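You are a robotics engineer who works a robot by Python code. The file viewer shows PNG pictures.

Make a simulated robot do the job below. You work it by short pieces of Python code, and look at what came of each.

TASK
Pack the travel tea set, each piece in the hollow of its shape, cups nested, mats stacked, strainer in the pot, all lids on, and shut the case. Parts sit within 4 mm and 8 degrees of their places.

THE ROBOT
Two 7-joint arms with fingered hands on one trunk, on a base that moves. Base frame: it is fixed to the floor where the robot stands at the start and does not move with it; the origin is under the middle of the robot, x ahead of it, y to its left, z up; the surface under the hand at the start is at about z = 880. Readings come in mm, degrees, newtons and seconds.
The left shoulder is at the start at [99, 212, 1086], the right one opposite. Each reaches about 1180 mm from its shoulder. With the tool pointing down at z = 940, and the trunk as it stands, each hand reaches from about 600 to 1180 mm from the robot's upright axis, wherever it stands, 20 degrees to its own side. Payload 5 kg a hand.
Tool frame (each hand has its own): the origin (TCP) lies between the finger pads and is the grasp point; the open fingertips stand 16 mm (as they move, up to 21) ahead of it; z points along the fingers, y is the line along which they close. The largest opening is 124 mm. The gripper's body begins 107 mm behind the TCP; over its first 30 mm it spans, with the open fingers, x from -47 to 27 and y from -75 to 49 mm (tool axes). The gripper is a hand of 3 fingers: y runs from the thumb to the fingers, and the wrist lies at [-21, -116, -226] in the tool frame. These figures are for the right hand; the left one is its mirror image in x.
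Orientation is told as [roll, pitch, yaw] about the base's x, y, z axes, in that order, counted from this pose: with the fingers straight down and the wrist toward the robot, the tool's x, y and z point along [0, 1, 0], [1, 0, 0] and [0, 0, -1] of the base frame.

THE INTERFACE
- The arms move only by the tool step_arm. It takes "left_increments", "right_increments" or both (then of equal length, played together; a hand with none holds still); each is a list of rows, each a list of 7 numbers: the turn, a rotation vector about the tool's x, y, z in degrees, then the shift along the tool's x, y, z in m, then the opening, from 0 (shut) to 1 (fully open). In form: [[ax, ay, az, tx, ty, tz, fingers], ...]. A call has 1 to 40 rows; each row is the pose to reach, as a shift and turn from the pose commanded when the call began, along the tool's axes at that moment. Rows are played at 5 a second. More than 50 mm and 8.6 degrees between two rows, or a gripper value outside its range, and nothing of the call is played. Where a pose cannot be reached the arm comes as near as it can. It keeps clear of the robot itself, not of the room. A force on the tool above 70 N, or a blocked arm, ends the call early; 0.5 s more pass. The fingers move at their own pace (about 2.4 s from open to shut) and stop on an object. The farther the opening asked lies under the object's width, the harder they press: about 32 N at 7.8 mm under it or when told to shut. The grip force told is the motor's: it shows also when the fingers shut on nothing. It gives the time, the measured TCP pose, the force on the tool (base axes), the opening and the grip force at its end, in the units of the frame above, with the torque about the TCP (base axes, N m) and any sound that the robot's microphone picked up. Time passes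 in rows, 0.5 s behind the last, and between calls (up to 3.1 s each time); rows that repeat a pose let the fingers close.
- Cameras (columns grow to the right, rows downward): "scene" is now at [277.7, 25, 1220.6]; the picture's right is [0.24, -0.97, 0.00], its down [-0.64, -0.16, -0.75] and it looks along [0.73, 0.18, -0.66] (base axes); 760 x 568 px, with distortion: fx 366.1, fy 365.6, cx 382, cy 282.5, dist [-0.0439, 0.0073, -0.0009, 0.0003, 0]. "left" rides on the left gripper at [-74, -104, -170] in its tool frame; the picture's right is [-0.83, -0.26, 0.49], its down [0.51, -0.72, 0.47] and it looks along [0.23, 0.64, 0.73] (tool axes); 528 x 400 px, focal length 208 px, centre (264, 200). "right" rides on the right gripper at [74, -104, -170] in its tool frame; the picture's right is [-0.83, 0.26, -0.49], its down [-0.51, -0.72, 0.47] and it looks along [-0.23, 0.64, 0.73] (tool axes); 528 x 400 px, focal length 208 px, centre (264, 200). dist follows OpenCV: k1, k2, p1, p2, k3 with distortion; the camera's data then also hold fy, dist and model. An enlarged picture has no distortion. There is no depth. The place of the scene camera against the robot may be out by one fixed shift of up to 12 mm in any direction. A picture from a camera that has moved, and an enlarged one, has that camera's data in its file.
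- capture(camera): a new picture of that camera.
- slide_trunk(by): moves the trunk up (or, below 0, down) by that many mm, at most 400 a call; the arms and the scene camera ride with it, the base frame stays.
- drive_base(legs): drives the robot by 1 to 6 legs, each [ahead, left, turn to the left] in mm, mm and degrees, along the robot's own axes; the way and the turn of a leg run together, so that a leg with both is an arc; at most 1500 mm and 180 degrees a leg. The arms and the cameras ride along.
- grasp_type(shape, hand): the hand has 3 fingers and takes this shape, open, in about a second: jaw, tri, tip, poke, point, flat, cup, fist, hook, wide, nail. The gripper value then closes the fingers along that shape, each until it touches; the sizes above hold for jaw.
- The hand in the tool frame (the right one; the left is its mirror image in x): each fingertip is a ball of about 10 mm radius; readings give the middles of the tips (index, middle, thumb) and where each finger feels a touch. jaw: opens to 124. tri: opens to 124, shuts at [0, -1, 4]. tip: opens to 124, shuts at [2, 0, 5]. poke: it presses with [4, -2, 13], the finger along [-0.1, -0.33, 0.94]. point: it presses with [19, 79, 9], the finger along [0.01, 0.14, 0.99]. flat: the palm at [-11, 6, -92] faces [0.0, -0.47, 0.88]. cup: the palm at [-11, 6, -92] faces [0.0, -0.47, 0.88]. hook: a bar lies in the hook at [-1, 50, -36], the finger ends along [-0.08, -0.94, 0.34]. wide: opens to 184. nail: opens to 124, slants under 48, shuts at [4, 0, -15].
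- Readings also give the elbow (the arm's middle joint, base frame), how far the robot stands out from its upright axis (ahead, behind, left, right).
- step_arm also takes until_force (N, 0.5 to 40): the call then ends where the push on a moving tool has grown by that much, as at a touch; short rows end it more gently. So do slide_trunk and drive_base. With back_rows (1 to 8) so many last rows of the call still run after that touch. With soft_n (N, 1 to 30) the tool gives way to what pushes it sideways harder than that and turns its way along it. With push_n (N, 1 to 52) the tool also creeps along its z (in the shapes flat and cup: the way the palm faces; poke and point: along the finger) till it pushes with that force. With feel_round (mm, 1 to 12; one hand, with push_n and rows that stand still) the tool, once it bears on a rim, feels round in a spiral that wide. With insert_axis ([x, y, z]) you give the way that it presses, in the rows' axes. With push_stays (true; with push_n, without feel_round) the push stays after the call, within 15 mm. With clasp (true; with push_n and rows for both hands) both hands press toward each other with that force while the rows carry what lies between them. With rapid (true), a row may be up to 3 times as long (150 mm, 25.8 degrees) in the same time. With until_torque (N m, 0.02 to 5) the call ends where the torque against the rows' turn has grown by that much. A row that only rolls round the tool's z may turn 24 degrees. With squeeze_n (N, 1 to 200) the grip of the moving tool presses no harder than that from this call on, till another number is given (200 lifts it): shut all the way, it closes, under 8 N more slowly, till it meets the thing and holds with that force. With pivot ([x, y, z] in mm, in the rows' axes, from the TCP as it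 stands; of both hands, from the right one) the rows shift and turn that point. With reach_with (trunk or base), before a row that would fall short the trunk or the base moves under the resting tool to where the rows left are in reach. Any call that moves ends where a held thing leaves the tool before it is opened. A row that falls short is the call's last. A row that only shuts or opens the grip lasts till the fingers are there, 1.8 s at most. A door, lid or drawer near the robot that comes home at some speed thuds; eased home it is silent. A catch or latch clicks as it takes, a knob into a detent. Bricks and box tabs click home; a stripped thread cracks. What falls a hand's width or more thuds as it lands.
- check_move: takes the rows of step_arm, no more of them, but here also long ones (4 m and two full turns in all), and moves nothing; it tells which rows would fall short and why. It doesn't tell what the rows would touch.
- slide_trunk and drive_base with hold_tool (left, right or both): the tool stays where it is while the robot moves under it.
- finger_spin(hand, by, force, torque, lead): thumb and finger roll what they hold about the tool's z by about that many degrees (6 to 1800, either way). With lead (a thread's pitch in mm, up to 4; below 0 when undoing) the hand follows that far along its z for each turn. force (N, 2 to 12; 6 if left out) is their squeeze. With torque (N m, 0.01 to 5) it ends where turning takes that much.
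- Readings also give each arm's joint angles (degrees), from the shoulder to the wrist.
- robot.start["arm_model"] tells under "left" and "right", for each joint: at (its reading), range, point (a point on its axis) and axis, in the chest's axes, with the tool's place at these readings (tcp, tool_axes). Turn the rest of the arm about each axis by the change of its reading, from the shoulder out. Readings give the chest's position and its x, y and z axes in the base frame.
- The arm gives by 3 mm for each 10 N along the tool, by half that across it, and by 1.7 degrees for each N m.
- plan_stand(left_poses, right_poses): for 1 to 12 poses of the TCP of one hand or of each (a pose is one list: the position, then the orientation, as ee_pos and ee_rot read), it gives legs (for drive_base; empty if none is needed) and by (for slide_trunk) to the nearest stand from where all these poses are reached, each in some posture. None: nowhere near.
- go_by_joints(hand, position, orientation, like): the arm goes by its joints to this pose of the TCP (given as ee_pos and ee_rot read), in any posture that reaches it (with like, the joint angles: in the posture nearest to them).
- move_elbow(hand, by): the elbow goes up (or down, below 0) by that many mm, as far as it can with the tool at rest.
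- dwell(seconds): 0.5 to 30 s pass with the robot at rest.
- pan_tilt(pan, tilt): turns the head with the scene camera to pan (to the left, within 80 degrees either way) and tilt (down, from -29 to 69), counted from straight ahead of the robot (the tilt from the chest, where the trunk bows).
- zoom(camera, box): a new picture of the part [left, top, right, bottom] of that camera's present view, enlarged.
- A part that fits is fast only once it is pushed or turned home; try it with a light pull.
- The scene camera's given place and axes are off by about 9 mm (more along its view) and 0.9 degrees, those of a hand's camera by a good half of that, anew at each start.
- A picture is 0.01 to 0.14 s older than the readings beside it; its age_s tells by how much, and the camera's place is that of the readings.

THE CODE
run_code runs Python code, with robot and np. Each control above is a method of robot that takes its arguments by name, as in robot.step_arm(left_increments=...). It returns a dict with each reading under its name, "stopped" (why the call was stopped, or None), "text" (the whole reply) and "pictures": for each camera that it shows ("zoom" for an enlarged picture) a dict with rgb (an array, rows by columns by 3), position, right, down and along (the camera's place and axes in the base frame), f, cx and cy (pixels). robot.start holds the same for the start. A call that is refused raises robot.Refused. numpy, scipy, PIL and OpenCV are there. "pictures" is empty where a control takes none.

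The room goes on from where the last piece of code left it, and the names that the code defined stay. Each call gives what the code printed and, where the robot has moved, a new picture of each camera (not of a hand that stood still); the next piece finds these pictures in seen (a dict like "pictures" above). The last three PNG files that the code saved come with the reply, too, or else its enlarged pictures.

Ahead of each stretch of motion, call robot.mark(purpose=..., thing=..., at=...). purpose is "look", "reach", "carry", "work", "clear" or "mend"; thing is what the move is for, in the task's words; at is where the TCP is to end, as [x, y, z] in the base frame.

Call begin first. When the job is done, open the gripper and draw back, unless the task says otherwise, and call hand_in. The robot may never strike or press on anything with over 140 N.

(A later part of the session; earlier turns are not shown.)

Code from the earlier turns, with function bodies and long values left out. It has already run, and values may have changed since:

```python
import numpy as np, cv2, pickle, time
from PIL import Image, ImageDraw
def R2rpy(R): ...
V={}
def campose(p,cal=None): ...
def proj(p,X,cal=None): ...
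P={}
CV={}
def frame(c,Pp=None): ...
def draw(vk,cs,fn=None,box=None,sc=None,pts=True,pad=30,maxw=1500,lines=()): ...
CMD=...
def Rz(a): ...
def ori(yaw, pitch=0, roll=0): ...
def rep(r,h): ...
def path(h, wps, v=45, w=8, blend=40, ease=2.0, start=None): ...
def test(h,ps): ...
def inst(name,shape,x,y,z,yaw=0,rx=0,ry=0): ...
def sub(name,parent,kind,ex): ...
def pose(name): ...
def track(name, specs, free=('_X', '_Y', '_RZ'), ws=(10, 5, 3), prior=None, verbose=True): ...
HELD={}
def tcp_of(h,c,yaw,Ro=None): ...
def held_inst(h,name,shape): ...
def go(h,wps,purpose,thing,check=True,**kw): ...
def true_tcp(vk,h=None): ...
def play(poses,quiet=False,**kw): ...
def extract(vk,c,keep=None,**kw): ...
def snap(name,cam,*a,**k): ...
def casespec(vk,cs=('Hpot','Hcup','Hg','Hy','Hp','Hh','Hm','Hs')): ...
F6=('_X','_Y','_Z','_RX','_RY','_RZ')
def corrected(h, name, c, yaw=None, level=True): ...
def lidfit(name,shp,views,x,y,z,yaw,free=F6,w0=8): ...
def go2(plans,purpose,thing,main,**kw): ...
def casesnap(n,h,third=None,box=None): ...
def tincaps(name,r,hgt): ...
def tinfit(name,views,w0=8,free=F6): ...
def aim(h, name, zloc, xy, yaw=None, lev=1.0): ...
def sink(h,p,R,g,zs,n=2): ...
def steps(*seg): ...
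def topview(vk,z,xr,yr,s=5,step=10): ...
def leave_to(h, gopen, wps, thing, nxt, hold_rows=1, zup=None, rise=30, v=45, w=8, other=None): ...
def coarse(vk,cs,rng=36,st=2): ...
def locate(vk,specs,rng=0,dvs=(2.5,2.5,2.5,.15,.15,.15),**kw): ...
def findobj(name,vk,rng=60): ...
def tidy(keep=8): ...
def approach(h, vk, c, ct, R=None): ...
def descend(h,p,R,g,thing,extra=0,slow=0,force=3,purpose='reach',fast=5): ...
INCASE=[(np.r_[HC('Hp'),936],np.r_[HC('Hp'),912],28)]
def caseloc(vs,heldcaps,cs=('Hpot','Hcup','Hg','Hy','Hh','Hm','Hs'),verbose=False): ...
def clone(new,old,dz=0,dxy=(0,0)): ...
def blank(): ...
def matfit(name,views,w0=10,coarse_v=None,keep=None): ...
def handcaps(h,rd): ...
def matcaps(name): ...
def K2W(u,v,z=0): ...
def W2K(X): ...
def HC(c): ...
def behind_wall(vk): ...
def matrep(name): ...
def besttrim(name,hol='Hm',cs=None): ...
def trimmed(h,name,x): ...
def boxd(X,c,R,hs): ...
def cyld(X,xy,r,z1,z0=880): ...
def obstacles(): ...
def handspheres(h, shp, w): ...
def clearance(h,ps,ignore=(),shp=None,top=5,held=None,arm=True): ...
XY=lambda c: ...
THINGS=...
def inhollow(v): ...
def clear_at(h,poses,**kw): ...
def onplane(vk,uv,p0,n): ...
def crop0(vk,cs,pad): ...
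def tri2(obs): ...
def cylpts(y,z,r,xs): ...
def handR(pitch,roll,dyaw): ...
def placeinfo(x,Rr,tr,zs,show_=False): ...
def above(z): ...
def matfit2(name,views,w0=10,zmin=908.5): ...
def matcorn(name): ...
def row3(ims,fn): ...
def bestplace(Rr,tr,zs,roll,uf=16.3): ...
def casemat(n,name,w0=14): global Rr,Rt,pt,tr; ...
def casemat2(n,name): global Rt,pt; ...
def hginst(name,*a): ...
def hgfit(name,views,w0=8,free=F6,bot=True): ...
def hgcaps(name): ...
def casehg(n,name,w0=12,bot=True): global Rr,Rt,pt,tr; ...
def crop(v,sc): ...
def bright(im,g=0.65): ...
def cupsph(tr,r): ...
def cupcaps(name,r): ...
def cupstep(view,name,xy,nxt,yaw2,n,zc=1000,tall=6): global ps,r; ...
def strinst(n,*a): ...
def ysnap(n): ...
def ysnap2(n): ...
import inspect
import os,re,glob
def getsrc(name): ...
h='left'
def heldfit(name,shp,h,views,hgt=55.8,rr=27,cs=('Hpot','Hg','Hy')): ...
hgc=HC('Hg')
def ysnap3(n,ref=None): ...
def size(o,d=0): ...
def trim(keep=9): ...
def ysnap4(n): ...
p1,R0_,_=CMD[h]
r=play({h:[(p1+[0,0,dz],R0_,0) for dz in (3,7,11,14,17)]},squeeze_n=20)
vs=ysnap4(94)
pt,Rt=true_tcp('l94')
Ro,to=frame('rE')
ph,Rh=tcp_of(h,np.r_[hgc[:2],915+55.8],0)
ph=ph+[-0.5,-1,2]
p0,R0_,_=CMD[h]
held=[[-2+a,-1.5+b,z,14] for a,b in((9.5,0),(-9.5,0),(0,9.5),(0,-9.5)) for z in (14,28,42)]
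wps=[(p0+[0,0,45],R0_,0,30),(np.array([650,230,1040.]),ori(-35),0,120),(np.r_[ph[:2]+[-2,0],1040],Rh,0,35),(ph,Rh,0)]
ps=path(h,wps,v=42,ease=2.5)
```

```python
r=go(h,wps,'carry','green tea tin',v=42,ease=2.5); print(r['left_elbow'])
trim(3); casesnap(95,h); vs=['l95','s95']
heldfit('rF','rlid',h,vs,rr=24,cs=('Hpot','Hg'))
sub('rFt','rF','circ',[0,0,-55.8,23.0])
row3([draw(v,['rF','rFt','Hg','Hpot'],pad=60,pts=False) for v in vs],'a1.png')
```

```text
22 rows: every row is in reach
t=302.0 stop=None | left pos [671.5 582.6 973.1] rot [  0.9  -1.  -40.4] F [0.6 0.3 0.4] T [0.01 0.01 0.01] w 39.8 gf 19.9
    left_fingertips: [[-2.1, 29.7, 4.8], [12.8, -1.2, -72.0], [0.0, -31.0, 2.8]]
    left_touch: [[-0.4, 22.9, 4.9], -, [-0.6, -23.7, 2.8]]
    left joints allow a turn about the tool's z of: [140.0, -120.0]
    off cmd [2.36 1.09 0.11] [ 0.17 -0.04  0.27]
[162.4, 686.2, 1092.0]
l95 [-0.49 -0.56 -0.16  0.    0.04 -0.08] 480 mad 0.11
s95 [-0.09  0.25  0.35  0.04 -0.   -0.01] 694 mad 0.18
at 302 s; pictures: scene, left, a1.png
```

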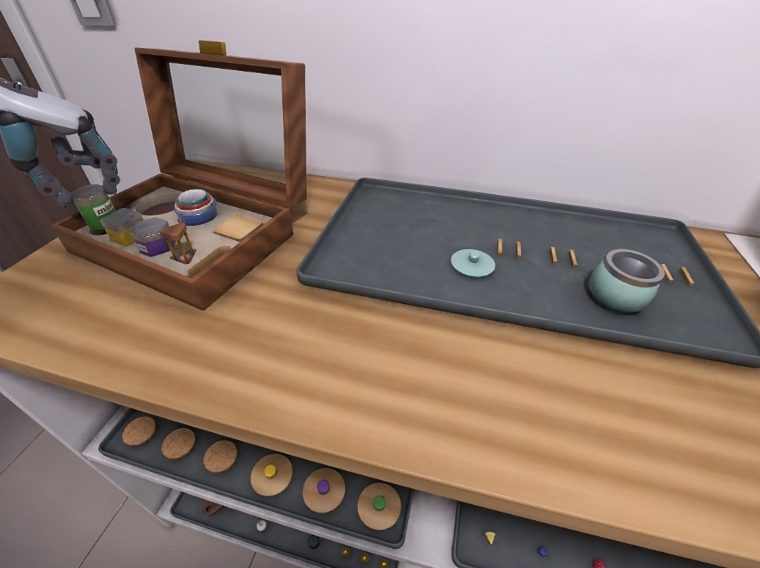

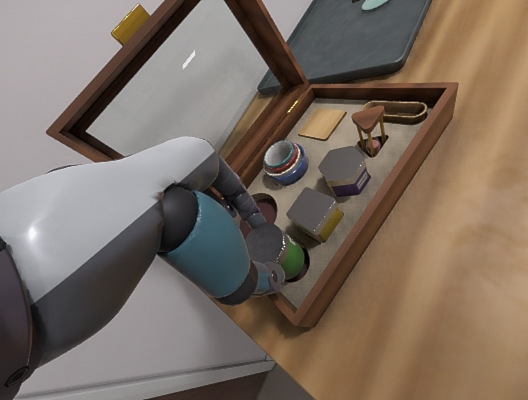

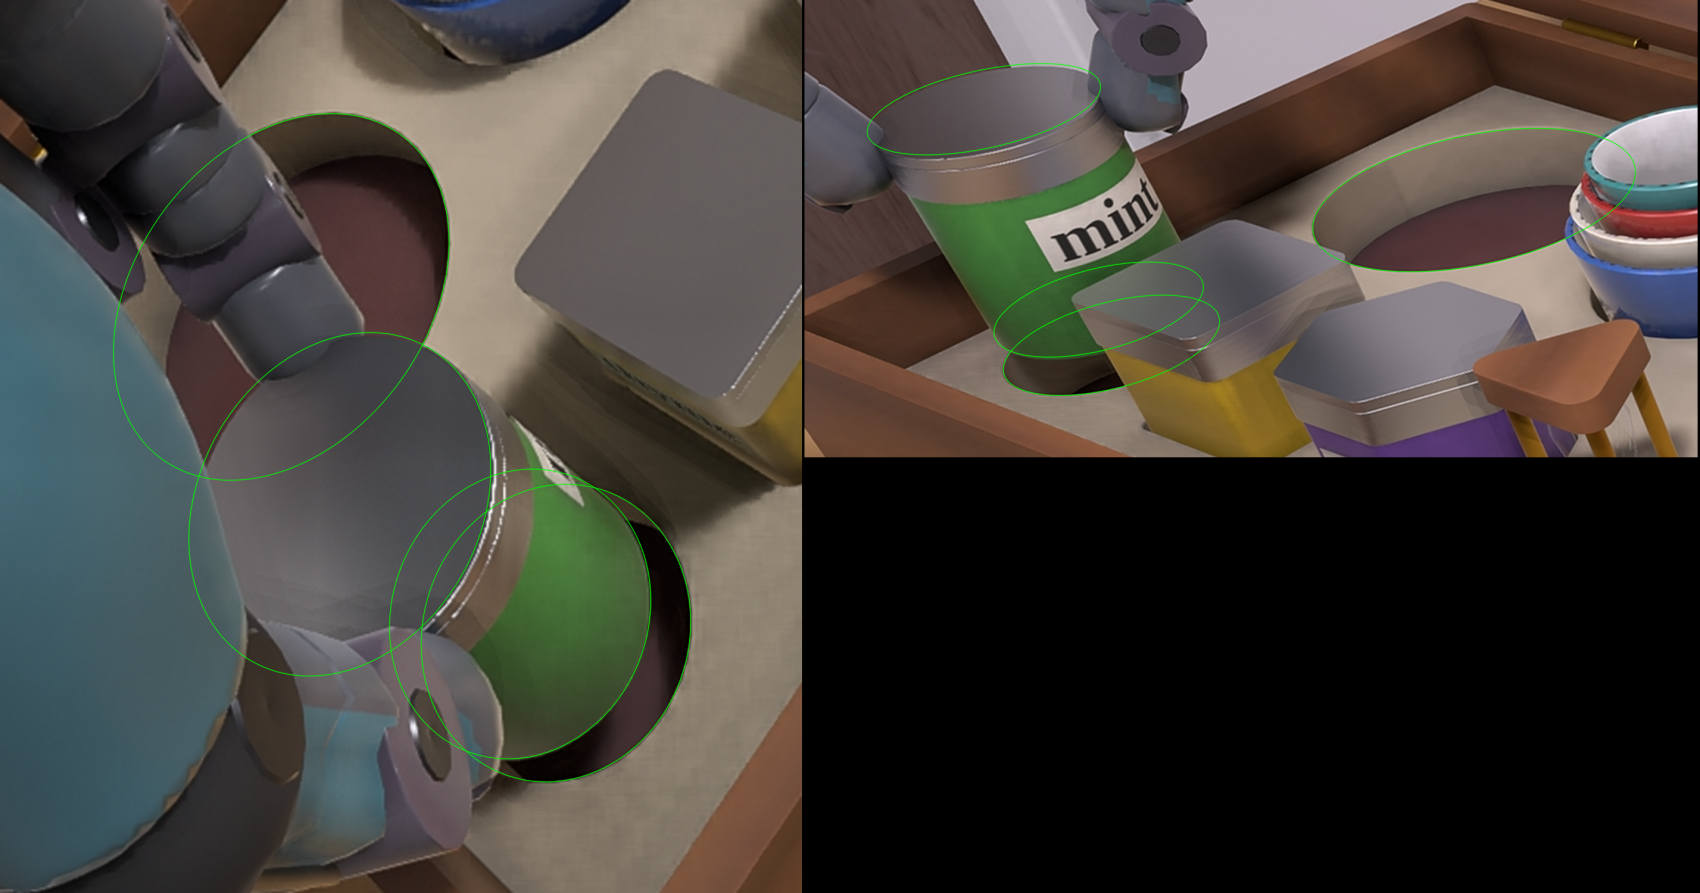

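```python
for v in vs: V[v]['caps']=V[v]['caps']+[INCASE[0],INCASE[-1]]
lidfit('rF','rlid',vs,*pose('rF')[:3],0,w0=10)
track('rF',{**{(v,'rF'):dict(thr=2) for v in vs},**{(v,'rFb'):dict(side='near') for v in vs},**{(v,'rFt'):dict(side='near',thr=1.5) for v in vs}},free=F6[:5] if F6[5]=='_RZ' else F6,ws=(6,3,2))
Ro,to=frame('rF'); print('bottom',to+Ro@[0,0,-55.8],hgc)
row3([draw(v,['rF','rFb','rFt','Hg'],pad=40,pts=True) for v in vs],'a1.png')
```

```text
rF [668.86 581.98 972.03   0.64  -0.52   0.  ] sd {'_X': 0.05, '_Y': 0.06, '_Z': 0.05, '_RX': 0.15, '_RY': 0.16} ('l95', 'rF') 51 med -0.02 mad 0.37 | ('s95', 'rF') 72 med -0.29 mad 0.35 | ('l95', 'rFb') 23 med -0.08 mad 0.13 | ('s95', 'rFb') 41 med 0.21 mad 0.21 | 
rF [668.86 581.96 972.03   0.55  -0.63   0.  ] sd {'_X': 0.05, '_Y': 0.06, '_Z': 0.05, '_RX': 0.09, '_RY': 0.08} ('l95', 'rF') 51 med -0.11 mad 0.36 | ('s95', 'rF') 73 med -0.30 mad 0.42 | ('l95', 'rFb') 24 med -0.09 mad 0.15 | ('s95', 'rFb') 41 med 0.23 mad 0.27 | ('l95', 'rFt') 36 med 0.06 mad 0.14 | ('s95', 'rFt') 18 med -0.04 mad 0.09 | 
bottom [669.47 582.5  916.24] [667.14 581.91]
at 302 s; pictures: a1.png
```

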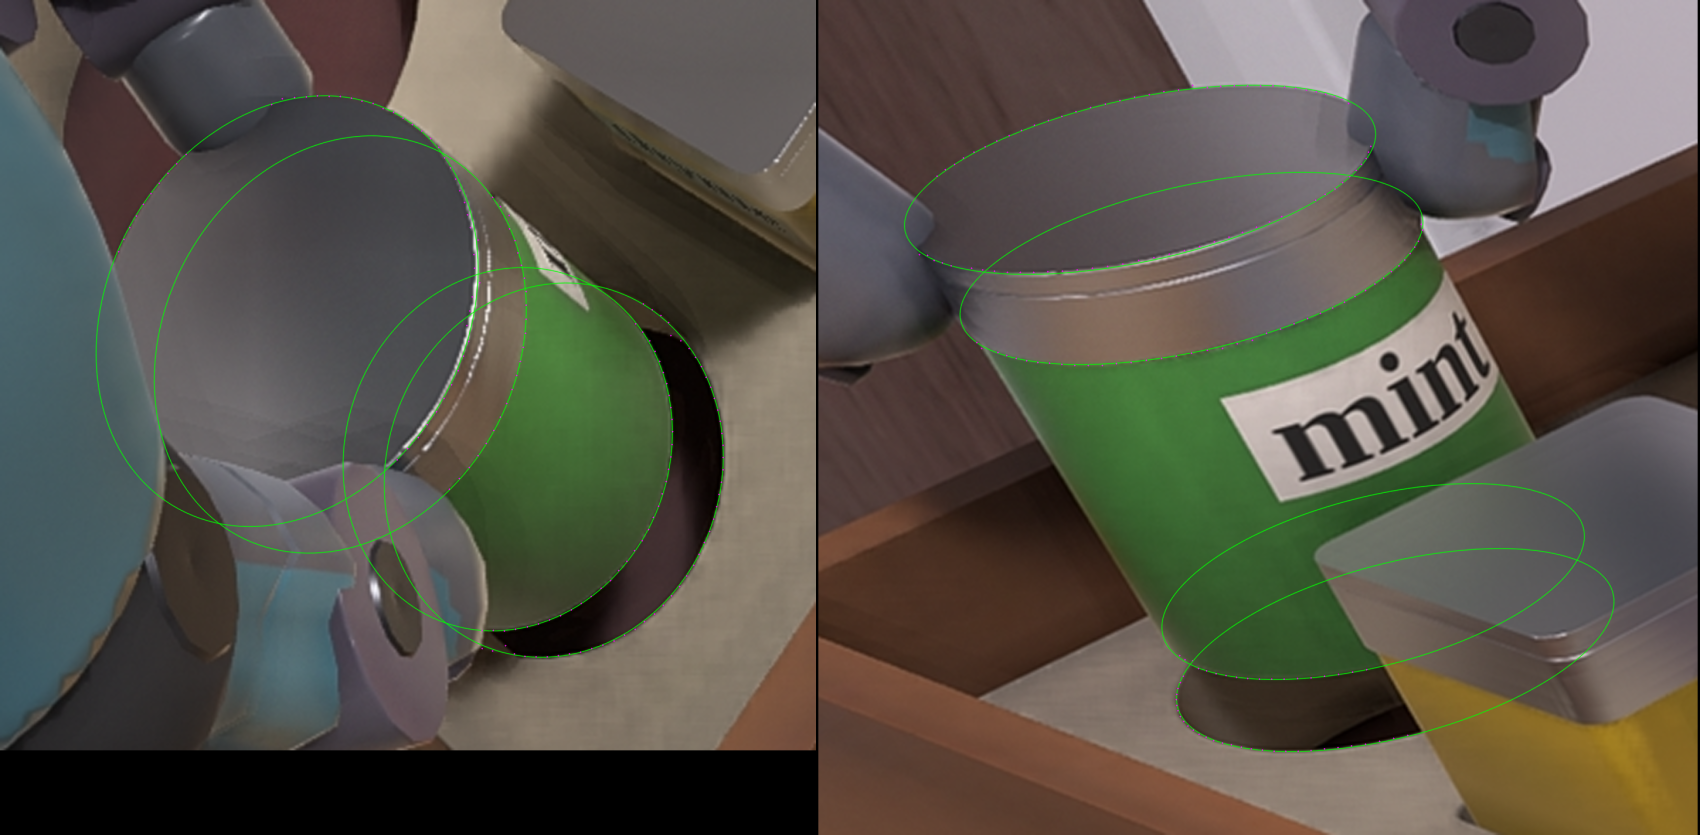

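```python
p,R,zb=aim(h,'rF',-55.8,hgc[:2],None,lev=.8); print(p,R2rpy(R),zb)
d=zb-888.1
zs=steps((2,1),(6,1.4),(11,1.7),(d-3,3.5),(d+2.5,1.0))
robot.mark(purpose='carry',thing='green tea tin',at=[float(p[0]),float(p[1]),float(p[2]-d)])
r=play({h:sink(h,p,R,0,zs)},until_force=3)
print(p[2]-CMD[h][0][2],d)
trim(3); casesnap(96,h); vs=['l96','s96']
heldfit('rG','rlid',h,vs,rr=24,cs=('Hpot',))
for v in vs: V[v]['caps']=V[v]['caps']+[INCASE[0],INCASE[-1]]
lidfit('rG','rlid',vs,*pose('rG')[:3],0,w0=10); print(W2K(pose('rG')[:3]))
row3([draw(v,['rG','rGb','Hg'],pad=90,pts=False) for v in vs],'a1.png')
```

```text
[667.3  581.36 973.  ] [  0.08  -0.99 -40.65] 916.2403228885116
t=306.7 stop=stopped in row 19 (left hand): the force on the tool changed by as much as was asked; the commanded pose now lies on the row's line, as far along as the tool got | left pos [666.1 581.5 944.4] rot [  0.2  -1.1 -40.4] F [1.  0.5 0.3] T [ 0.02 -0.03 -0.01] w 39.8 gf 20.1
    left_fingertips: [[-2.1, 29.7, 4.8], [12.8, -1.2, -72.0], [0.0, -31.0, 2.8]]
    left_touch: [[-1.1, 23.1, 5.0], -, [0.5, -23.5, 3.3]]
    left joints allow a turn about the tool's z of: [140.0, -130.0]
    stopped in row 19 (left hand): the force on the tool changed by as much as was asked; the commanded pose now lies on the row's line, as far along as the tool got
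    off cmd [-1.2   0.14  0.  ] [ 0.02 -0.16  0.26]
28.596008483729975 28.140322888511605
l96 [-0.16 -0.45  0.24  0.03 -0.05  0.03] 428 mad 0.10
s96 [-0.03  0.09  0.14  0.02 -0.01  0.  ] 627 mad 0.15
rG [666.28 581.44 943.89   0.52  -0.04   0.  ] sd {'_X': 0.06, '_Y': 0.07, '_Z': 0.06, '_RX': 0.19, '_RY': 0.17} ('l96', 'rG') 48 med 0.04 mad 0.39 | ('s96', 'rG') 61 med 0.01 mad 0.20 | ('l96', 'rGb') 23 med -0.06 mad 0.10 | ('s96', 'rGb') 19 med -0.07 mad 0.16 | 
[-50.66 111.36 943.89]
at 307 s; pictures: scene, left, a1.png
```

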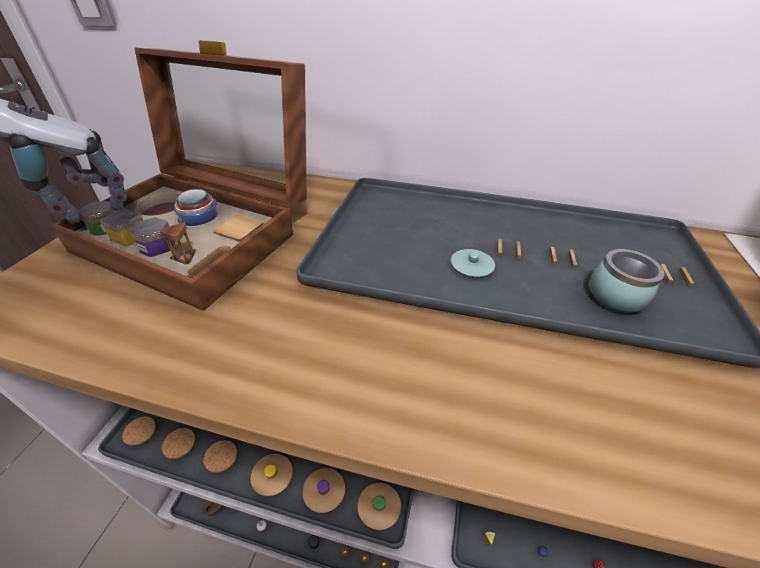

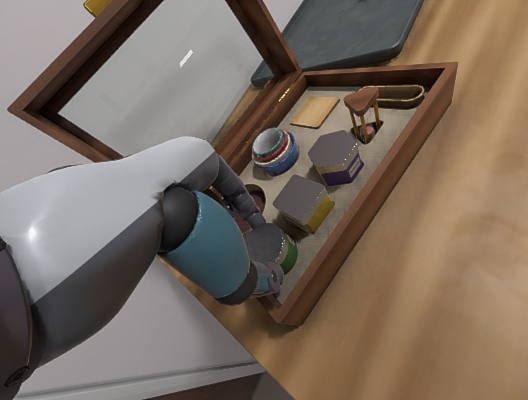

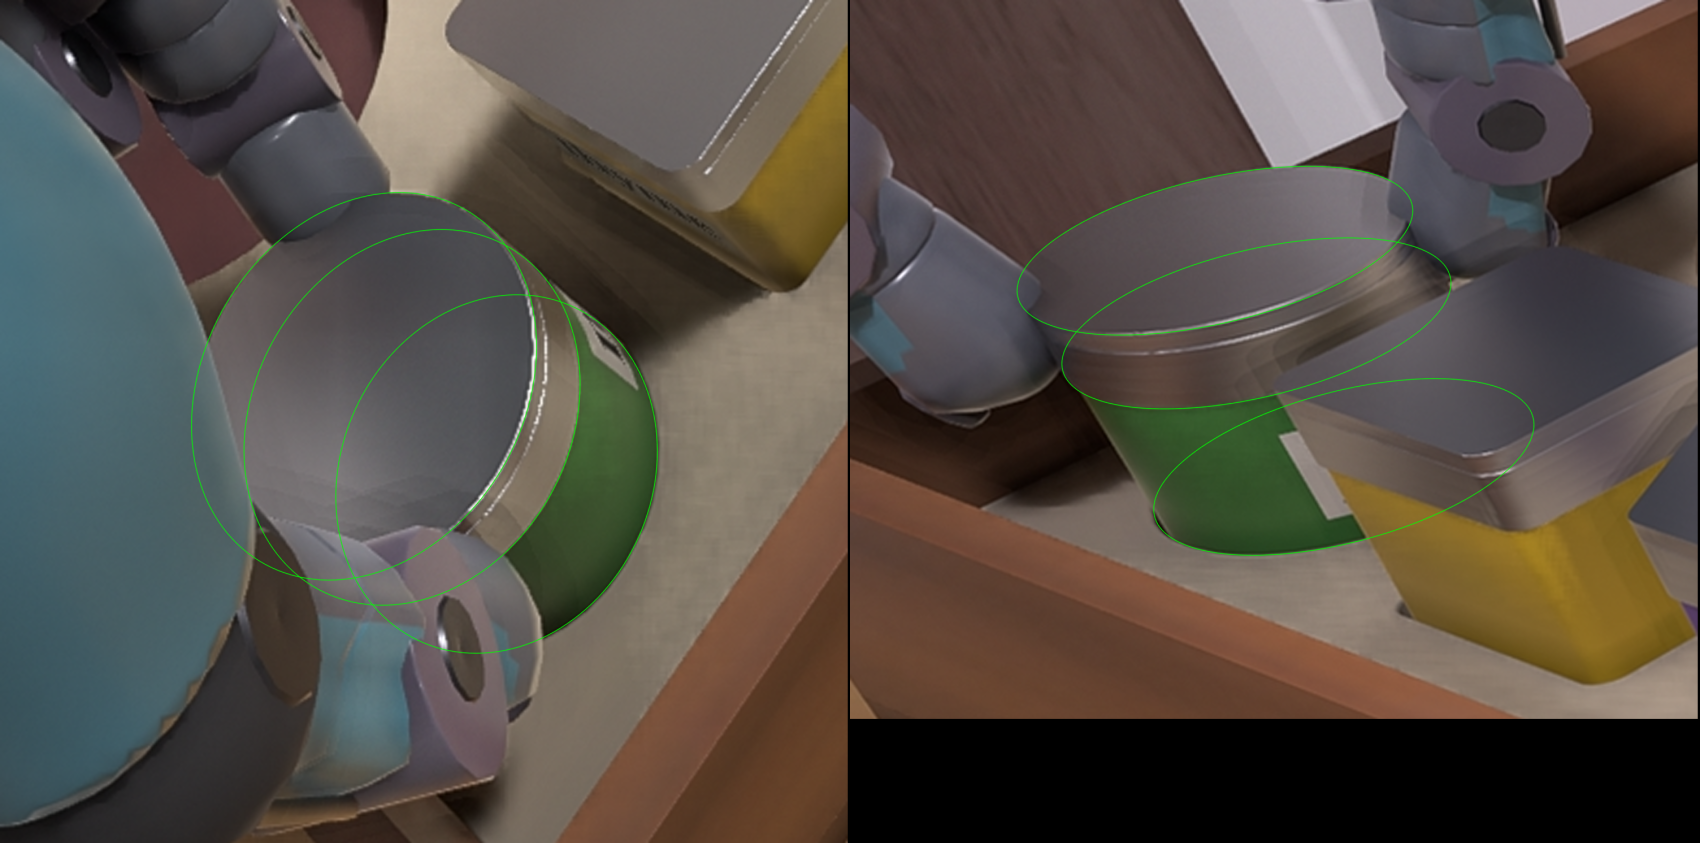

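```python
THINGS['gtin']=(hgc[:2],23.6,944); INCASE.append((np.r_[hgc[:2],936.],np.r_[hgc[:2],912.],26))
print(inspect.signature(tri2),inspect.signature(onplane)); print(getsrc('tri2')); print(getsrc('show'))
pc=np.array([729.1,-221.1])
def crop(v,X,half=150,sc=3):
    u=proj(V[v],np.array([X],float))[0]; x0,y0=int(u[0]-half),int(u[1]-half)
    im=Image.fromarray(V[v]['rgb']).crop((x0,y0,x0+2*half,y0+2*half)).resize((2*half*sc,2*half*sc),Image.LANCZOS); print(v,x0,y0); return im
X0=np.r_[pc+48*np.array([np.cos(np.radians(-10)),np.sin(np.radians(-10))]),925]
row3([crop(v,X0,90,3) for v in ('l94','l90','r94')],'a1.png')
print([k for k in V if 'rgb' in V[k]]); print([f for f in os.listdir('.') if f.startswith('v_l')])
```

```text
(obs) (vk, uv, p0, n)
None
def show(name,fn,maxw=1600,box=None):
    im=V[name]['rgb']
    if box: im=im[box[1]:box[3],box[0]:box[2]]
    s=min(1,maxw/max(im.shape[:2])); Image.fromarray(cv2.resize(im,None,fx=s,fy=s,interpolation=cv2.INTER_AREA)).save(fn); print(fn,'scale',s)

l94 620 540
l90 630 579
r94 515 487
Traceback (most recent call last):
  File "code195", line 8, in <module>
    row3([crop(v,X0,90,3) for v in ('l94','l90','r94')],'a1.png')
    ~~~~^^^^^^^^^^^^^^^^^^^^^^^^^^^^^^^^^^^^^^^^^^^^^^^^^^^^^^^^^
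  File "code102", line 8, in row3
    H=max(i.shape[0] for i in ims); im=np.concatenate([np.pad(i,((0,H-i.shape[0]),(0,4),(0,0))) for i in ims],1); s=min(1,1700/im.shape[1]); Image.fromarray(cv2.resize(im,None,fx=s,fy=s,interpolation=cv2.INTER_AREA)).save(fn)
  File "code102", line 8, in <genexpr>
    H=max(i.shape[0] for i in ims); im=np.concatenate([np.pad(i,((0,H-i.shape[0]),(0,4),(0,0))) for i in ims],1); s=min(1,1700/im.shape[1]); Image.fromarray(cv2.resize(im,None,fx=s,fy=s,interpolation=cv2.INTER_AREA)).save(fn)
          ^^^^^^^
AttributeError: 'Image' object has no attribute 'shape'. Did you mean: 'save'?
at 307 s; pictures: none, as the robot has not moved
```

```python
def crop(v,X,half=150,sc=3):
    u=proj(V[v],np.array([X],float))[0]; x0,y0=int(u[0]-half),int(u[1]-half)
    im=Image.fromarray(V[v]['rgb']).crop((x0,y0,x0+2*half,y0+2*half)).resize((2*half*sc,2*half*sc),Image.LANCZOS); print(v,x0,y0); return np.array(im)
row3([crop(v,X0,90,3) for v in ('l94','l90','r94')],'a1.png')
print([k for k in V if 'rgb' in V[k]]); print([ (k,V[k]['position'].round()) for k in V if k[0] in 'lr' and V[k]['position'][1]<50])
```

```text
l94 620 540
l90 630 579
r94 515 487
['s0', 'l87', 's87', 's87c', 'l88', 'l89', 's89', 'l90', 's90', 'r90', 'l91', 's91', 'r91', 'l92', 's92', 'r92', 'l93', 's93', 'r93', 'l94', 's94', 'r94', 'l95', 's95', 'l96', 's96']
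[('r0', array([ 571.,  -91., 1373.])), ('r1', array([ 732., -300., 1110.])), ('r2', array([ 729., -298., 1084.])), ('r3', array([ 771., -312., 1073.])), ('r4', array([ 739., -277., 1154.])), ('r6', array([ 774., -316., 1106.])), ('r8', array([ 772., -317., 1072.])), ('r9', array([ 772., -318., 1081.])), ('r10', array([ 553.,  -90., 1129.])), ('r11', array([ 554.,  -93., 1116.])), ('r12', array([ 554.,  -90., 1112.])), ('r14', array([ 895., -216., 1104.])), ('r18', array([ 755., -252., 1097.])), ('r19', array([ 755., -248., 1072.])), ('r20', array([ 755., -250., 1078.])), ('r21', array([ 755., -250., 1078.])), ('r22', array([ 752., -255., 1055.])), ('r23', array([ 752., -256., 1066.])), ('r24', array([ 752., -256., 1066.])), ('r33', array([ 815., -131., 1068.])), ('r34', array([ 815., -129., 1045.])), ('r35', array([ 816., -128., 1042.])), ('r36', array([ 816., -129., 1059.])), ('r41', array([ 655., -196., 1080.])), ('r42', array([ 662., -194., 1055.])), ('r43', array([ 662., -194., 1055.])), ('r44', array([ 661., -198., 1047.])), ('r45', array([ 662., -198., 1059.])), ('r64', array([ 833., -336., 1119.])), ('r65', array([ 585., -186., 1142.])), ('r66', array([ 584., -185., 1111.])), ('r67', array([ 802., -222., 1140.])), ('r68', array([ 800., -221., 1111.])), ('r69', array([ 795.,    3., 1139.])), ('r70', array([ 798.,    7., 1112.])), ('r73', array([ 641.,   35., 1127.])), ('r74', array([ 622., -286., 1158.])), ('r75', array([ 619., -286., 1120.])), ('l79', array([ 726.,    5., 1129.])), ('r79', array([ 498., -440., 1230.])), ('l80', array([ 725.,    5., 1129.])), ('r80', array([ 498., -440., 1230.])), ('l81', array([ 728.,    4., 1120.])), ('r81', array([ 498., -440., 1230.])), ('l82', array([ 728.,    4., 1115.])), ('r82', array([ 497., -440., 1232.])), ('l83', array([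 728.,    4., 1115.])), ('r83', array([ 497., -440., 1232.])), ('l84', array([ 727.,    7., 1096.])), ('r84', array([ 500., -440., 1231.])), ('l90', array([ 648., -106., 1131.])), ('r90', array([ 499., -440., 1231.])), ('l91', array([ 650., -106., 1116.])), ('r91', array([ 499., -440., 1231.])), ('l92', array([ 648., -108., 1115.])), ('r92', array([ 497., -440., 1231.])), ('l93', array([ 649., -106., 1111.])), ('r93', array([ 497., -439., 1230.])), ('l94', array([ 650., -108., 1119.])), ('r94', array([ 499., -439., 1230.]))]
at 307 s; pictures: a1.png
```

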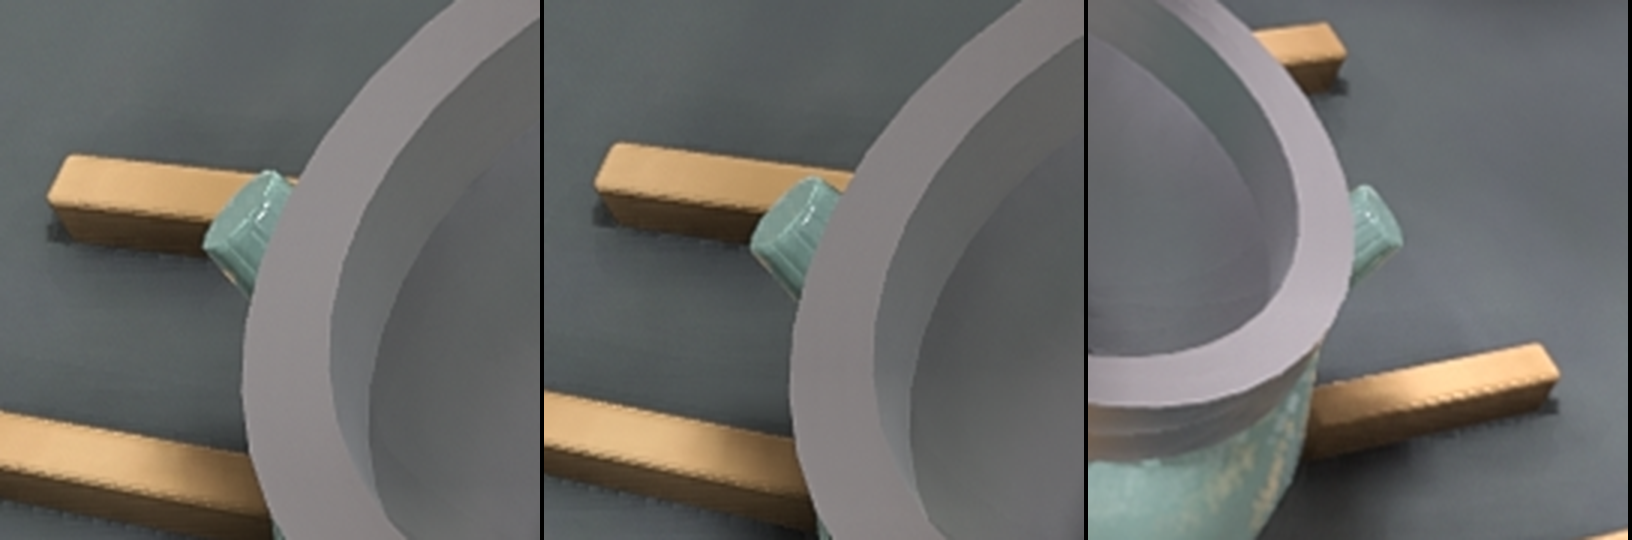

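```python
X=tri2([('l94',(699.3,609.3)),('r94',(614,558.7))]); print(X)
X=X[0] if isinstance(X,tuple) else X
d=X[:2]-pc; print(np.linalg.norm(d),np.degrees(np.arctan2(d[1],d[0])))
ims=[]
for v in ('r64','r67','r14','r18','l84','l79'):
    if os.path.exists('v_%s.jpg'%v):
        im=np.array(Image.open('v_%s.jpg'%v)); u=proj(V[v],np.array([[*pc,915.]]))[0]; print(v,im.shape,u)
        if -100<u[0]<im.shape[1]+100 and -100<u[1]<im.shape[0]+100:
            V[v]['rgb']=im; ims.append(crop(v,[*pc,915.],330,1))
row3(ims,'a1.png')
```

```text
[ 775.83 -229.    934.32]
47.394601365790535 -9.592410798868732
r64 (1520, 1520, 3) [ 49.77 582.99]
r64 -280 252
r67 (1520, 1520, 3) [-122.24 1304.4 ]
r14 (800, 1320, 3) [ 706.78 2553.94]
r18 (1360, 1200, 3) [ 103.73 1301.41]
r18 -226 971
l84 (1801, 1551, 3) [1186.45  248.36]
l84 856 -81
l79 (1801, 1551, 3) [1196.54  371.43]
l79 866 41
at 307 s; pictures: a1.png
```

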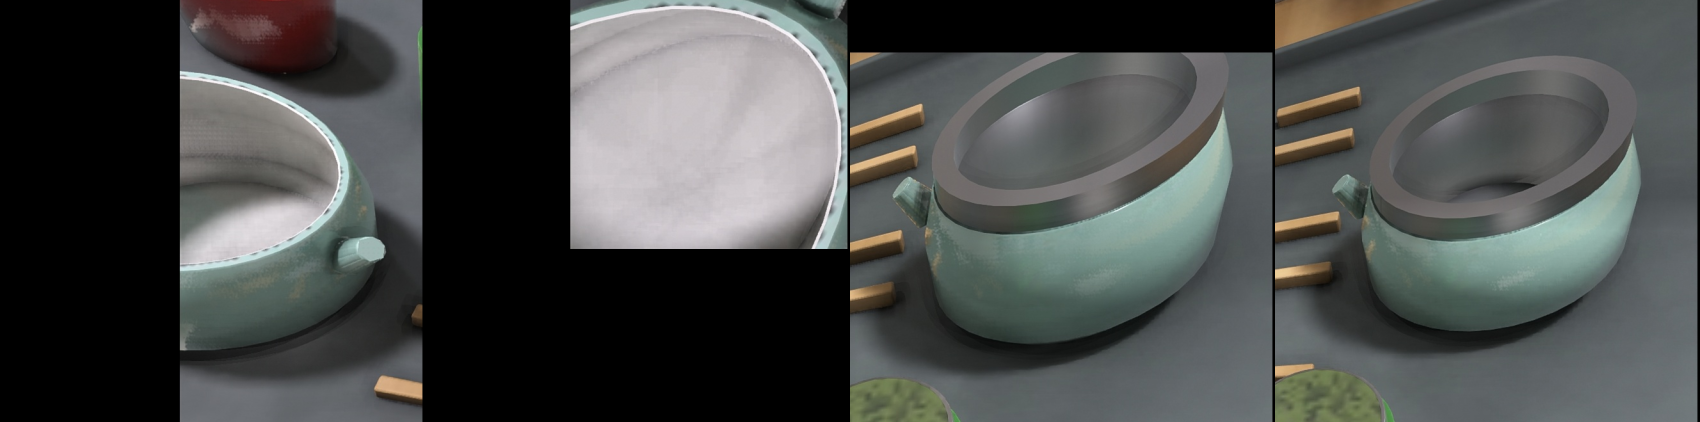

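```python
print(getsrc('ray') or '', getsrc('proj')[:600] if getsrc('proj') else '')
def hull(v,cxy,zs,zmid=910):
    im=V[v]['rgb'].astype(float); out=[]
    for z in zs:
        rs=np.arange(30,52,0.1); th=np.radians(np.arange(0,360,2))
        best=None
        X=np.stack([cxy[0]+rs[:,None]*np.cos(th),cxy[1]+rs[:,None]*np.sin(th),np.full((len(rs),len(th)),z)],-1).reshape(-1,3)
        U=proj(V[v],X).round().astype(int); ok=(U[:,0]>=0)&(U[:,1]>=0)&(U[:,0]<im.shape[1])&(U[:,1]<im.shape[0])
        inside=np.ones(len(U),bool); inside[ok]=M[v][U[ok,1],U[ok,0]]
        ins=inside.reshape(len(rs),len(th)).all(1); out.append(rs[np.argmin(ins)] if not ins.all() else np.nan)
    return np.array(out)
M={}; ims=[]
for v in ('l90','l94','s94','r94'):
    im=cv2.GaussianBlur(V[v]['rgb'],(0,0),1).astype(float); teal=(im[...,1]-im[...,0]>0.13*im[...,1])&(im[...,1]>im[...,2]*0.97)&(im[...,1]>45)
    th=np.radians(np.arange(0,360,5)); m=teal.astype(np.uint8)
    for z,rr in ((947,38),(938,38),(925,36)): cv2.fillPoly(m,[proj(V[v],np.c_[pc[0]+rr*np.cos(th),pc[1]+rr*np.sin(th),np.full(len(th),z)]).astype(np.int32)],1)
    m=cv2.morphologyEx(m,cv2.MORPH_OPEN,np.ones((3,3),np.uint8)); n,lab=cv2.connectedComponents(m); u=proj(V[v],np.array([[*pc,930.]]))[0].astype(int); m=(lab==lab[u[1],u[0]]).astype(np.uint8)
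    cs,_=cv2.findContours(m,cv2.RETR_EXTERNAL,cv2.CHAIN_APPROX_NONE); hl=cv2.convexHull(max(cs,key=len)); m=np.zeros_like(m); cv2.fillPoly(m,[hl],1); M[v]=m>0
    o=V[v]['rgb'].copy(); cv2.polylines(o,[hl],True,(255,0,0),1); x,y,w,hh=cv2.boundingRect(hl); ims.append(o[max(y-20,0):y+hh+20,max(x-20,0):x+w+20])
zs=np.arange(887,939,3.); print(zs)
for v in M: print(v,hull(v,pc,zs).round(1))
row3(ims,'a1.png')
```

```text
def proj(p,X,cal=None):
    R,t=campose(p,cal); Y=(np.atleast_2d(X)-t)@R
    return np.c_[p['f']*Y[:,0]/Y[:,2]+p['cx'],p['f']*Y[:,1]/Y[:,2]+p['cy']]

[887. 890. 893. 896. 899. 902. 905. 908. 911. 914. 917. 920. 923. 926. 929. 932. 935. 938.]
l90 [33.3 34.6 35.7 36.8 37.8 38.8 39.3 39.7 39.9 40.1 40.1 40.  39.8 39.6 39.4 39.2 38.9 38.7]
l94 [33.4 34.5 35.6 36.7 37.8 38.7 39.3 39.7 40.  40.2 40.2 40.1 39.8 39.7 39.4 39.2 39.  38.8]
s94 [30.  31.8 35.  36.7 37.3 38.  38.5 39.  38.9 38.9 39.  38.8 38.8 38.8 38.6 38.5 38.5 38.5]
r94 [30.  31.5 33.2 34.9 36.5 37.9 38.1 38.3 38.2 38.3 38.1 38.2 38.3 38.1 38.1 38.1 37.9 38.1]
at 307 s; pictures: a1.png
```

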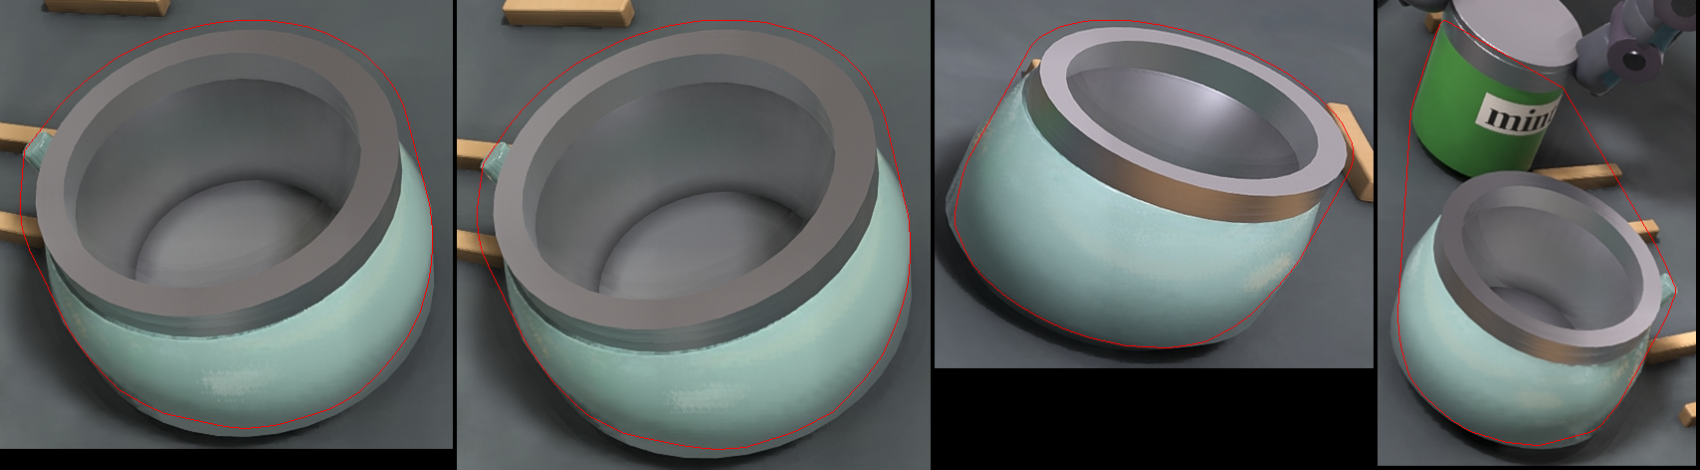

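```python
from scipy.ndimage import map_coordinates, gaussian_filter1d
ims=[]; prof={}
zs=np.arange(887,939,2.)
for v in ('l90','l94','s94','r94'):
    g_=cv2.GaussianBlur(V[v]['rgb'],(0,0),1)[...,1].astype(float); g_=np.log(g_+8)
    u0=proj(V[v],np.array([[*pc,912.]]))[0]; pts=[]
    R_,t_=campose(V[v]); dist=np.linalg.norm(np.r_[pc,912]-t_); sc=V[v]['f']/dist
    for a in np.radians(np.arange(0,360,2)):
        dv=np.array([np.cos(a),np.sin(a)]); s=np.arange(25*sc,62*sc,0.25); U=u0+s[:,None]*dv
        ins=map_coordinates(M[v].astype(float),U.T[::-1],order=0)>0.5
        if ins.all() or not ins.any(): continue
        k=np.argmin(ins); val=map_coordinates(g_,U.T[::-1],order=1); gr=-np.gradient(gaussian_filter1d(val,2))
        lo,hi=max(k-8,0),min(k+int(4*sc*4),len(s)-1); j=lo+np.argmax(gr[lo:hi])
        c=V[v]['rgb'][int(U[max(j-int(3*sc*4),0),1]),int(U[max(j-int(3*sc*4),0),0])].astype(float)
        if gr[j]>0.008 and c[1]-c[0]>0.06*c[1] and c[1]>c[2]*0.97: pts.append(U[j])
    pts=np.array(pts); D=np.c_[(pts[:,0]-V[v]['cx'])/V[v]['f'],(pts[:,1]-V[v]['cy'])/V[v]['f'],np.ones(len(pts))]@R_.T
    rr=np.array([np.linalg.norm(t_[:2]+D[:,:2]*((z-t_[2])/D[:,2])[:,None]-pc,axis=1) for z in zs])
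    side=np.cross(D[:,:2],pc-t_[:2])>0
    for sd in (0,1):
        prof[v,sd]=np.sort(rr[:,side==sd],axis=1)[:,1] if (side==sd).sum()>2 else None
    o=V[v]['rgb'].copy()
    for q in pts: cv2.circle(o,tuple(q.round().astype(int)),1,(255,0,0),-1)
    x,y=(u0-60*sc).astype(int); ims.append(o[max(y,0):y+int(120*sc),max(x,0):x+int(120*sc)])
print('z     ',zs)
for k,a in prof.items(): print(k,a.round(1))
row3(ims,'a1.png')
```

```text
z      [887. 889. 891. 893. 895. 897. 899. 901. 903. 905. 907. 909. 911. 913. 915. 917. 919. 921. 923. 925. 927. 929. 931. 933. 935. 937.]
('l90', 0) [35.6 36.4 37.3 38.1 39.  39.8 40.2 40.2 40.3 40.3 40.3 40.4 40.5 40.5 40.6 40.7 40.6 40.4 40.  39.8 39.6 39.4 39.3 39.2 39.1 39.2]
('l90', 1) [35.5 36.3 37.2 38.  38.8 39.5 39.6 39.7 39.7 39.7 39.8 39.9 40.  40.  40.1 40.1 40.1 40.  39.7 39.4 39.1 39.  38.9 38.9 38.9 39. ]
('l94', 0) [35.4 36.3 37.2 38.1 38.9 39.8 40.1 40.2 40.2 40.3 40.3 40.3 40.4 40.5 40.6 40.7 40.6 40.3 40.1 39.7 39.4 39.2 39.1 39.  39.  39. ]
('l94', 1) [35.4 36.2 37.1 38.  38.8 39.6 39.7 39.8 39.8 39.8 39.9 40.  40.  40.1 40.1 40.2 40.2 40.  39.9 39.7 39.6 39.5 39.5 39.5 39.6 39.8]
('s94', 0) [29.4 31.3 33.4 35.6 37.5 39.2 39.9 40.  40.1 40.2 40.3 40.3 40.4 40.4 40.1 39.5 39.2 39.  38.6 38.7 38.5 38.2 38.3 38.8 39.5 40.4]
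('s94', 1) [27.7 30.4 33.  35.7 37.5 39.2 39.9 40.1 40.2 40.3 40.1 40.2 40.1 40.2 40.6 40.6 40.4 40.4 40.6 41.  41.6 42.5 43.7 45.  46.5 48.2]
('r94', 0) [30.6 32.3 34.  35.6 37.3 39.  40.6 40.8 40.9 40.9 40.9 41.  41.1 41.2 41.4 41.5 41.8 42.1 42.5 43.  43.6 44.3 45.  45.9 46.8 47.7]
('r94', 1) [30.5 32.1 33.7 35.2 36.7 36.7 37.1 37.5 37.6 37.9 38.3 38.6 38.9 39.  39.2 39.2 39.3 39.3 38.9 38.4 38.2 38.  38.  38.  38.2 38.5]
at 307 s; pictures: a1.png
```

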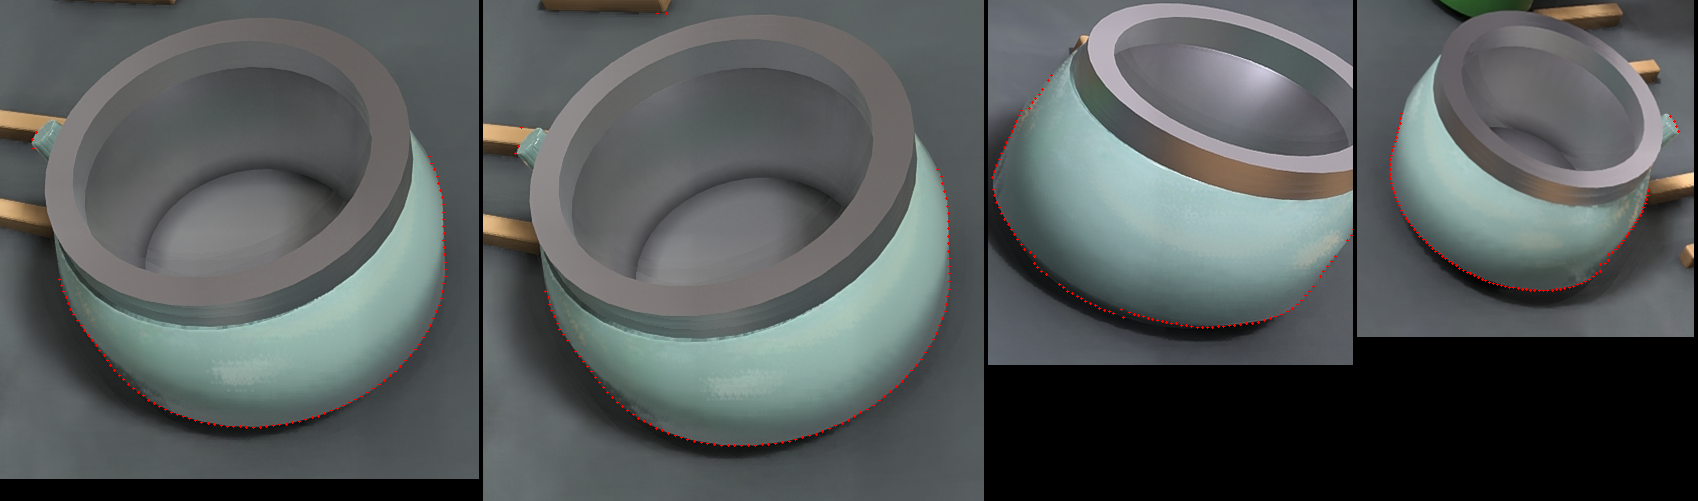

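```python
del M; THINGS['pot']=(pc,41,947)
p0,R0_,_=CMD[h]; g=54/124; g2=30/124
pl=np.array([752.78,-16.44]); Rl=ori(-62)
pre=[(p0+[0.5,0,0],R0_,g)]*2
wps=[(p0+[0.5,0,45],R0_,g,20),(p0+[-8,-30,75],R0_,g2,30),(np.array([655,240,1015.]),ori(-48),g2,110),(np.r_[pl+[-6,12],975],Rl,g2,35),(np.r_[pl+[-0.5,0],935],Rl,g2)]
ps=pre+path(h,wps,start=pre[-1]); print(len(ps)); c=clearance(h,ps,top=9)
if test(h,ps) and c>0:
    robot.mark(purpose='clear',thing='green tea tin',at=[float(a) for a in p0+[0,0,45]])
    r=play({h:pre},quiet=True); rep(r,h)
    robot.mark(purpose='reach',thing='pot lid',at=[float(a) for a in wps[-1][0]])
    r=play({h:ps[2:]}); print(r['left_elbow'])
```

```text
20
clear: gtin 1 r1 (0, -35, 3) | wallF 8 r2 (0, -38, 3) | wallL 10 r2 (0, -38, 3) | plid 19 r20 (0, 25, 5) | foam 20 r2 (0, -42, 14) | ytin 20 r1 (-6, 44, -11) | table 36 r20 (0, 28, 14) | hg 44 r10 (0, -30, 14) | ptin 56 r8 (0, -30, 14)
20 rows: every row is in reach
t=308.4 stop=None | left pos [668.8 581.8 944.7] rot [  0.2  -1.1 -40.4] F [-0.1 -0.1 -0.3] T [ 0.02 -0.03 -0.02] w 54.1 gf 0.1
    left_fingertips: [[0.2, 36.1, 4.8], [12.9, -4.2, -58.1], [0.1, -37.8, 3.3]]
    left joints allow a turn about the tool's z of: [140.0, -130.0]
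t=312.5 stop=None | left pos [752.4 -14.8 935. ] rot [  0.    0.1 -62.1] F [-0.2  0.4  0.9] T [ 0.    0.01 -0.05] w 29.7 gf 0.0
    left_fingertips: [[-1.6, 24.7, 5.1], [12.1, -4.3, -56.8], [0.2, -26.4, 4.4]]
    left joints allow a turn about the tool's z of: [170.0, -170.0]
    off cmd [0.12 1.64 0.  ] [ 0.09  0.05 -0.1 ]
[503.5, 461.4, 1029.2]
at 312 s; pictures: scene, left
```

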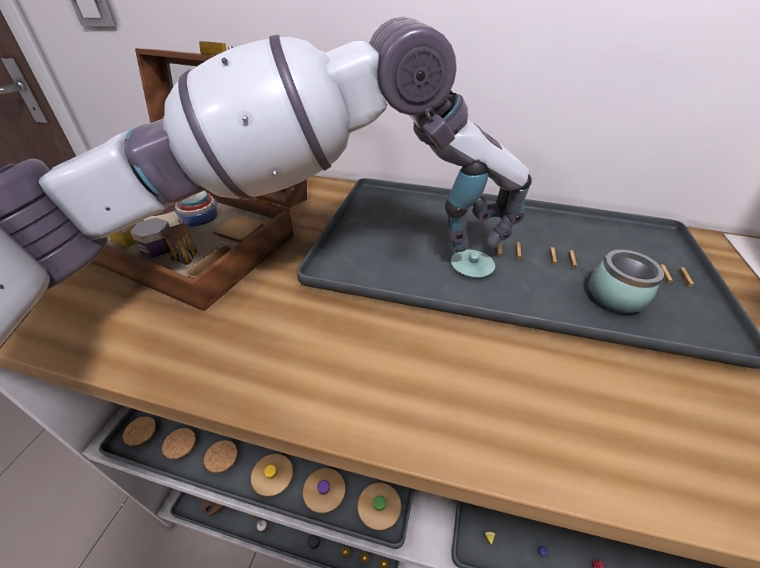

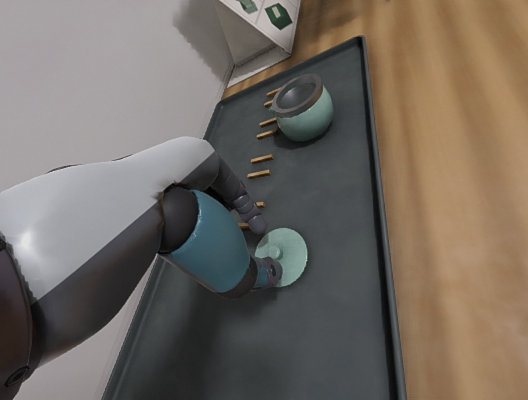

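```python
trim(2); vs=ysnap4(97)
pt,Rt=true_tcp('l97'); print(pt,R2rpy(Rt),CMD[h][0],[V[v]['dv'] for v in vs])
print(CV['plid'],{k:P[k] for k in P if 'plid' in k or 'knob' in k})
inst('kA','plid',*pl,891.0); sub('kAk','kA','circ',[0,0,13.5,8.0]); sub('kAl','kA','circ',[0,0,4.5,8.0])
row3([draw(v,['kA','kAk','kAl'],pad=60,pts=False) for v in vs],'a1.png')
```

```text
[751.68 -16.99 934.24] [  0.03   0.04 -62.03] [752.28 -16.44 935.  ] [array([ 0.01, -1.18, -0.13, -0.05, -0.  ,  0.09]), array([-0.09,  0.  ,  0.03, -0.  , -0.  ,  0.  ]), array([-1.96, -1.68, -0.51, -0.25, -0.  ,  0.02])]
('circ', ['plid_x', 'plid_y', 'plid_z', 'plid_r']) {'plid_x': 752.7756625686915, 'plid_y': -16.436205580548773, 'plid_r': 34.018289297271174, 'plid_z': 890.9727497580112, 'knob_z': 901, 'knob_r': 7.5}
at 312 s; pictures: a1.png
```

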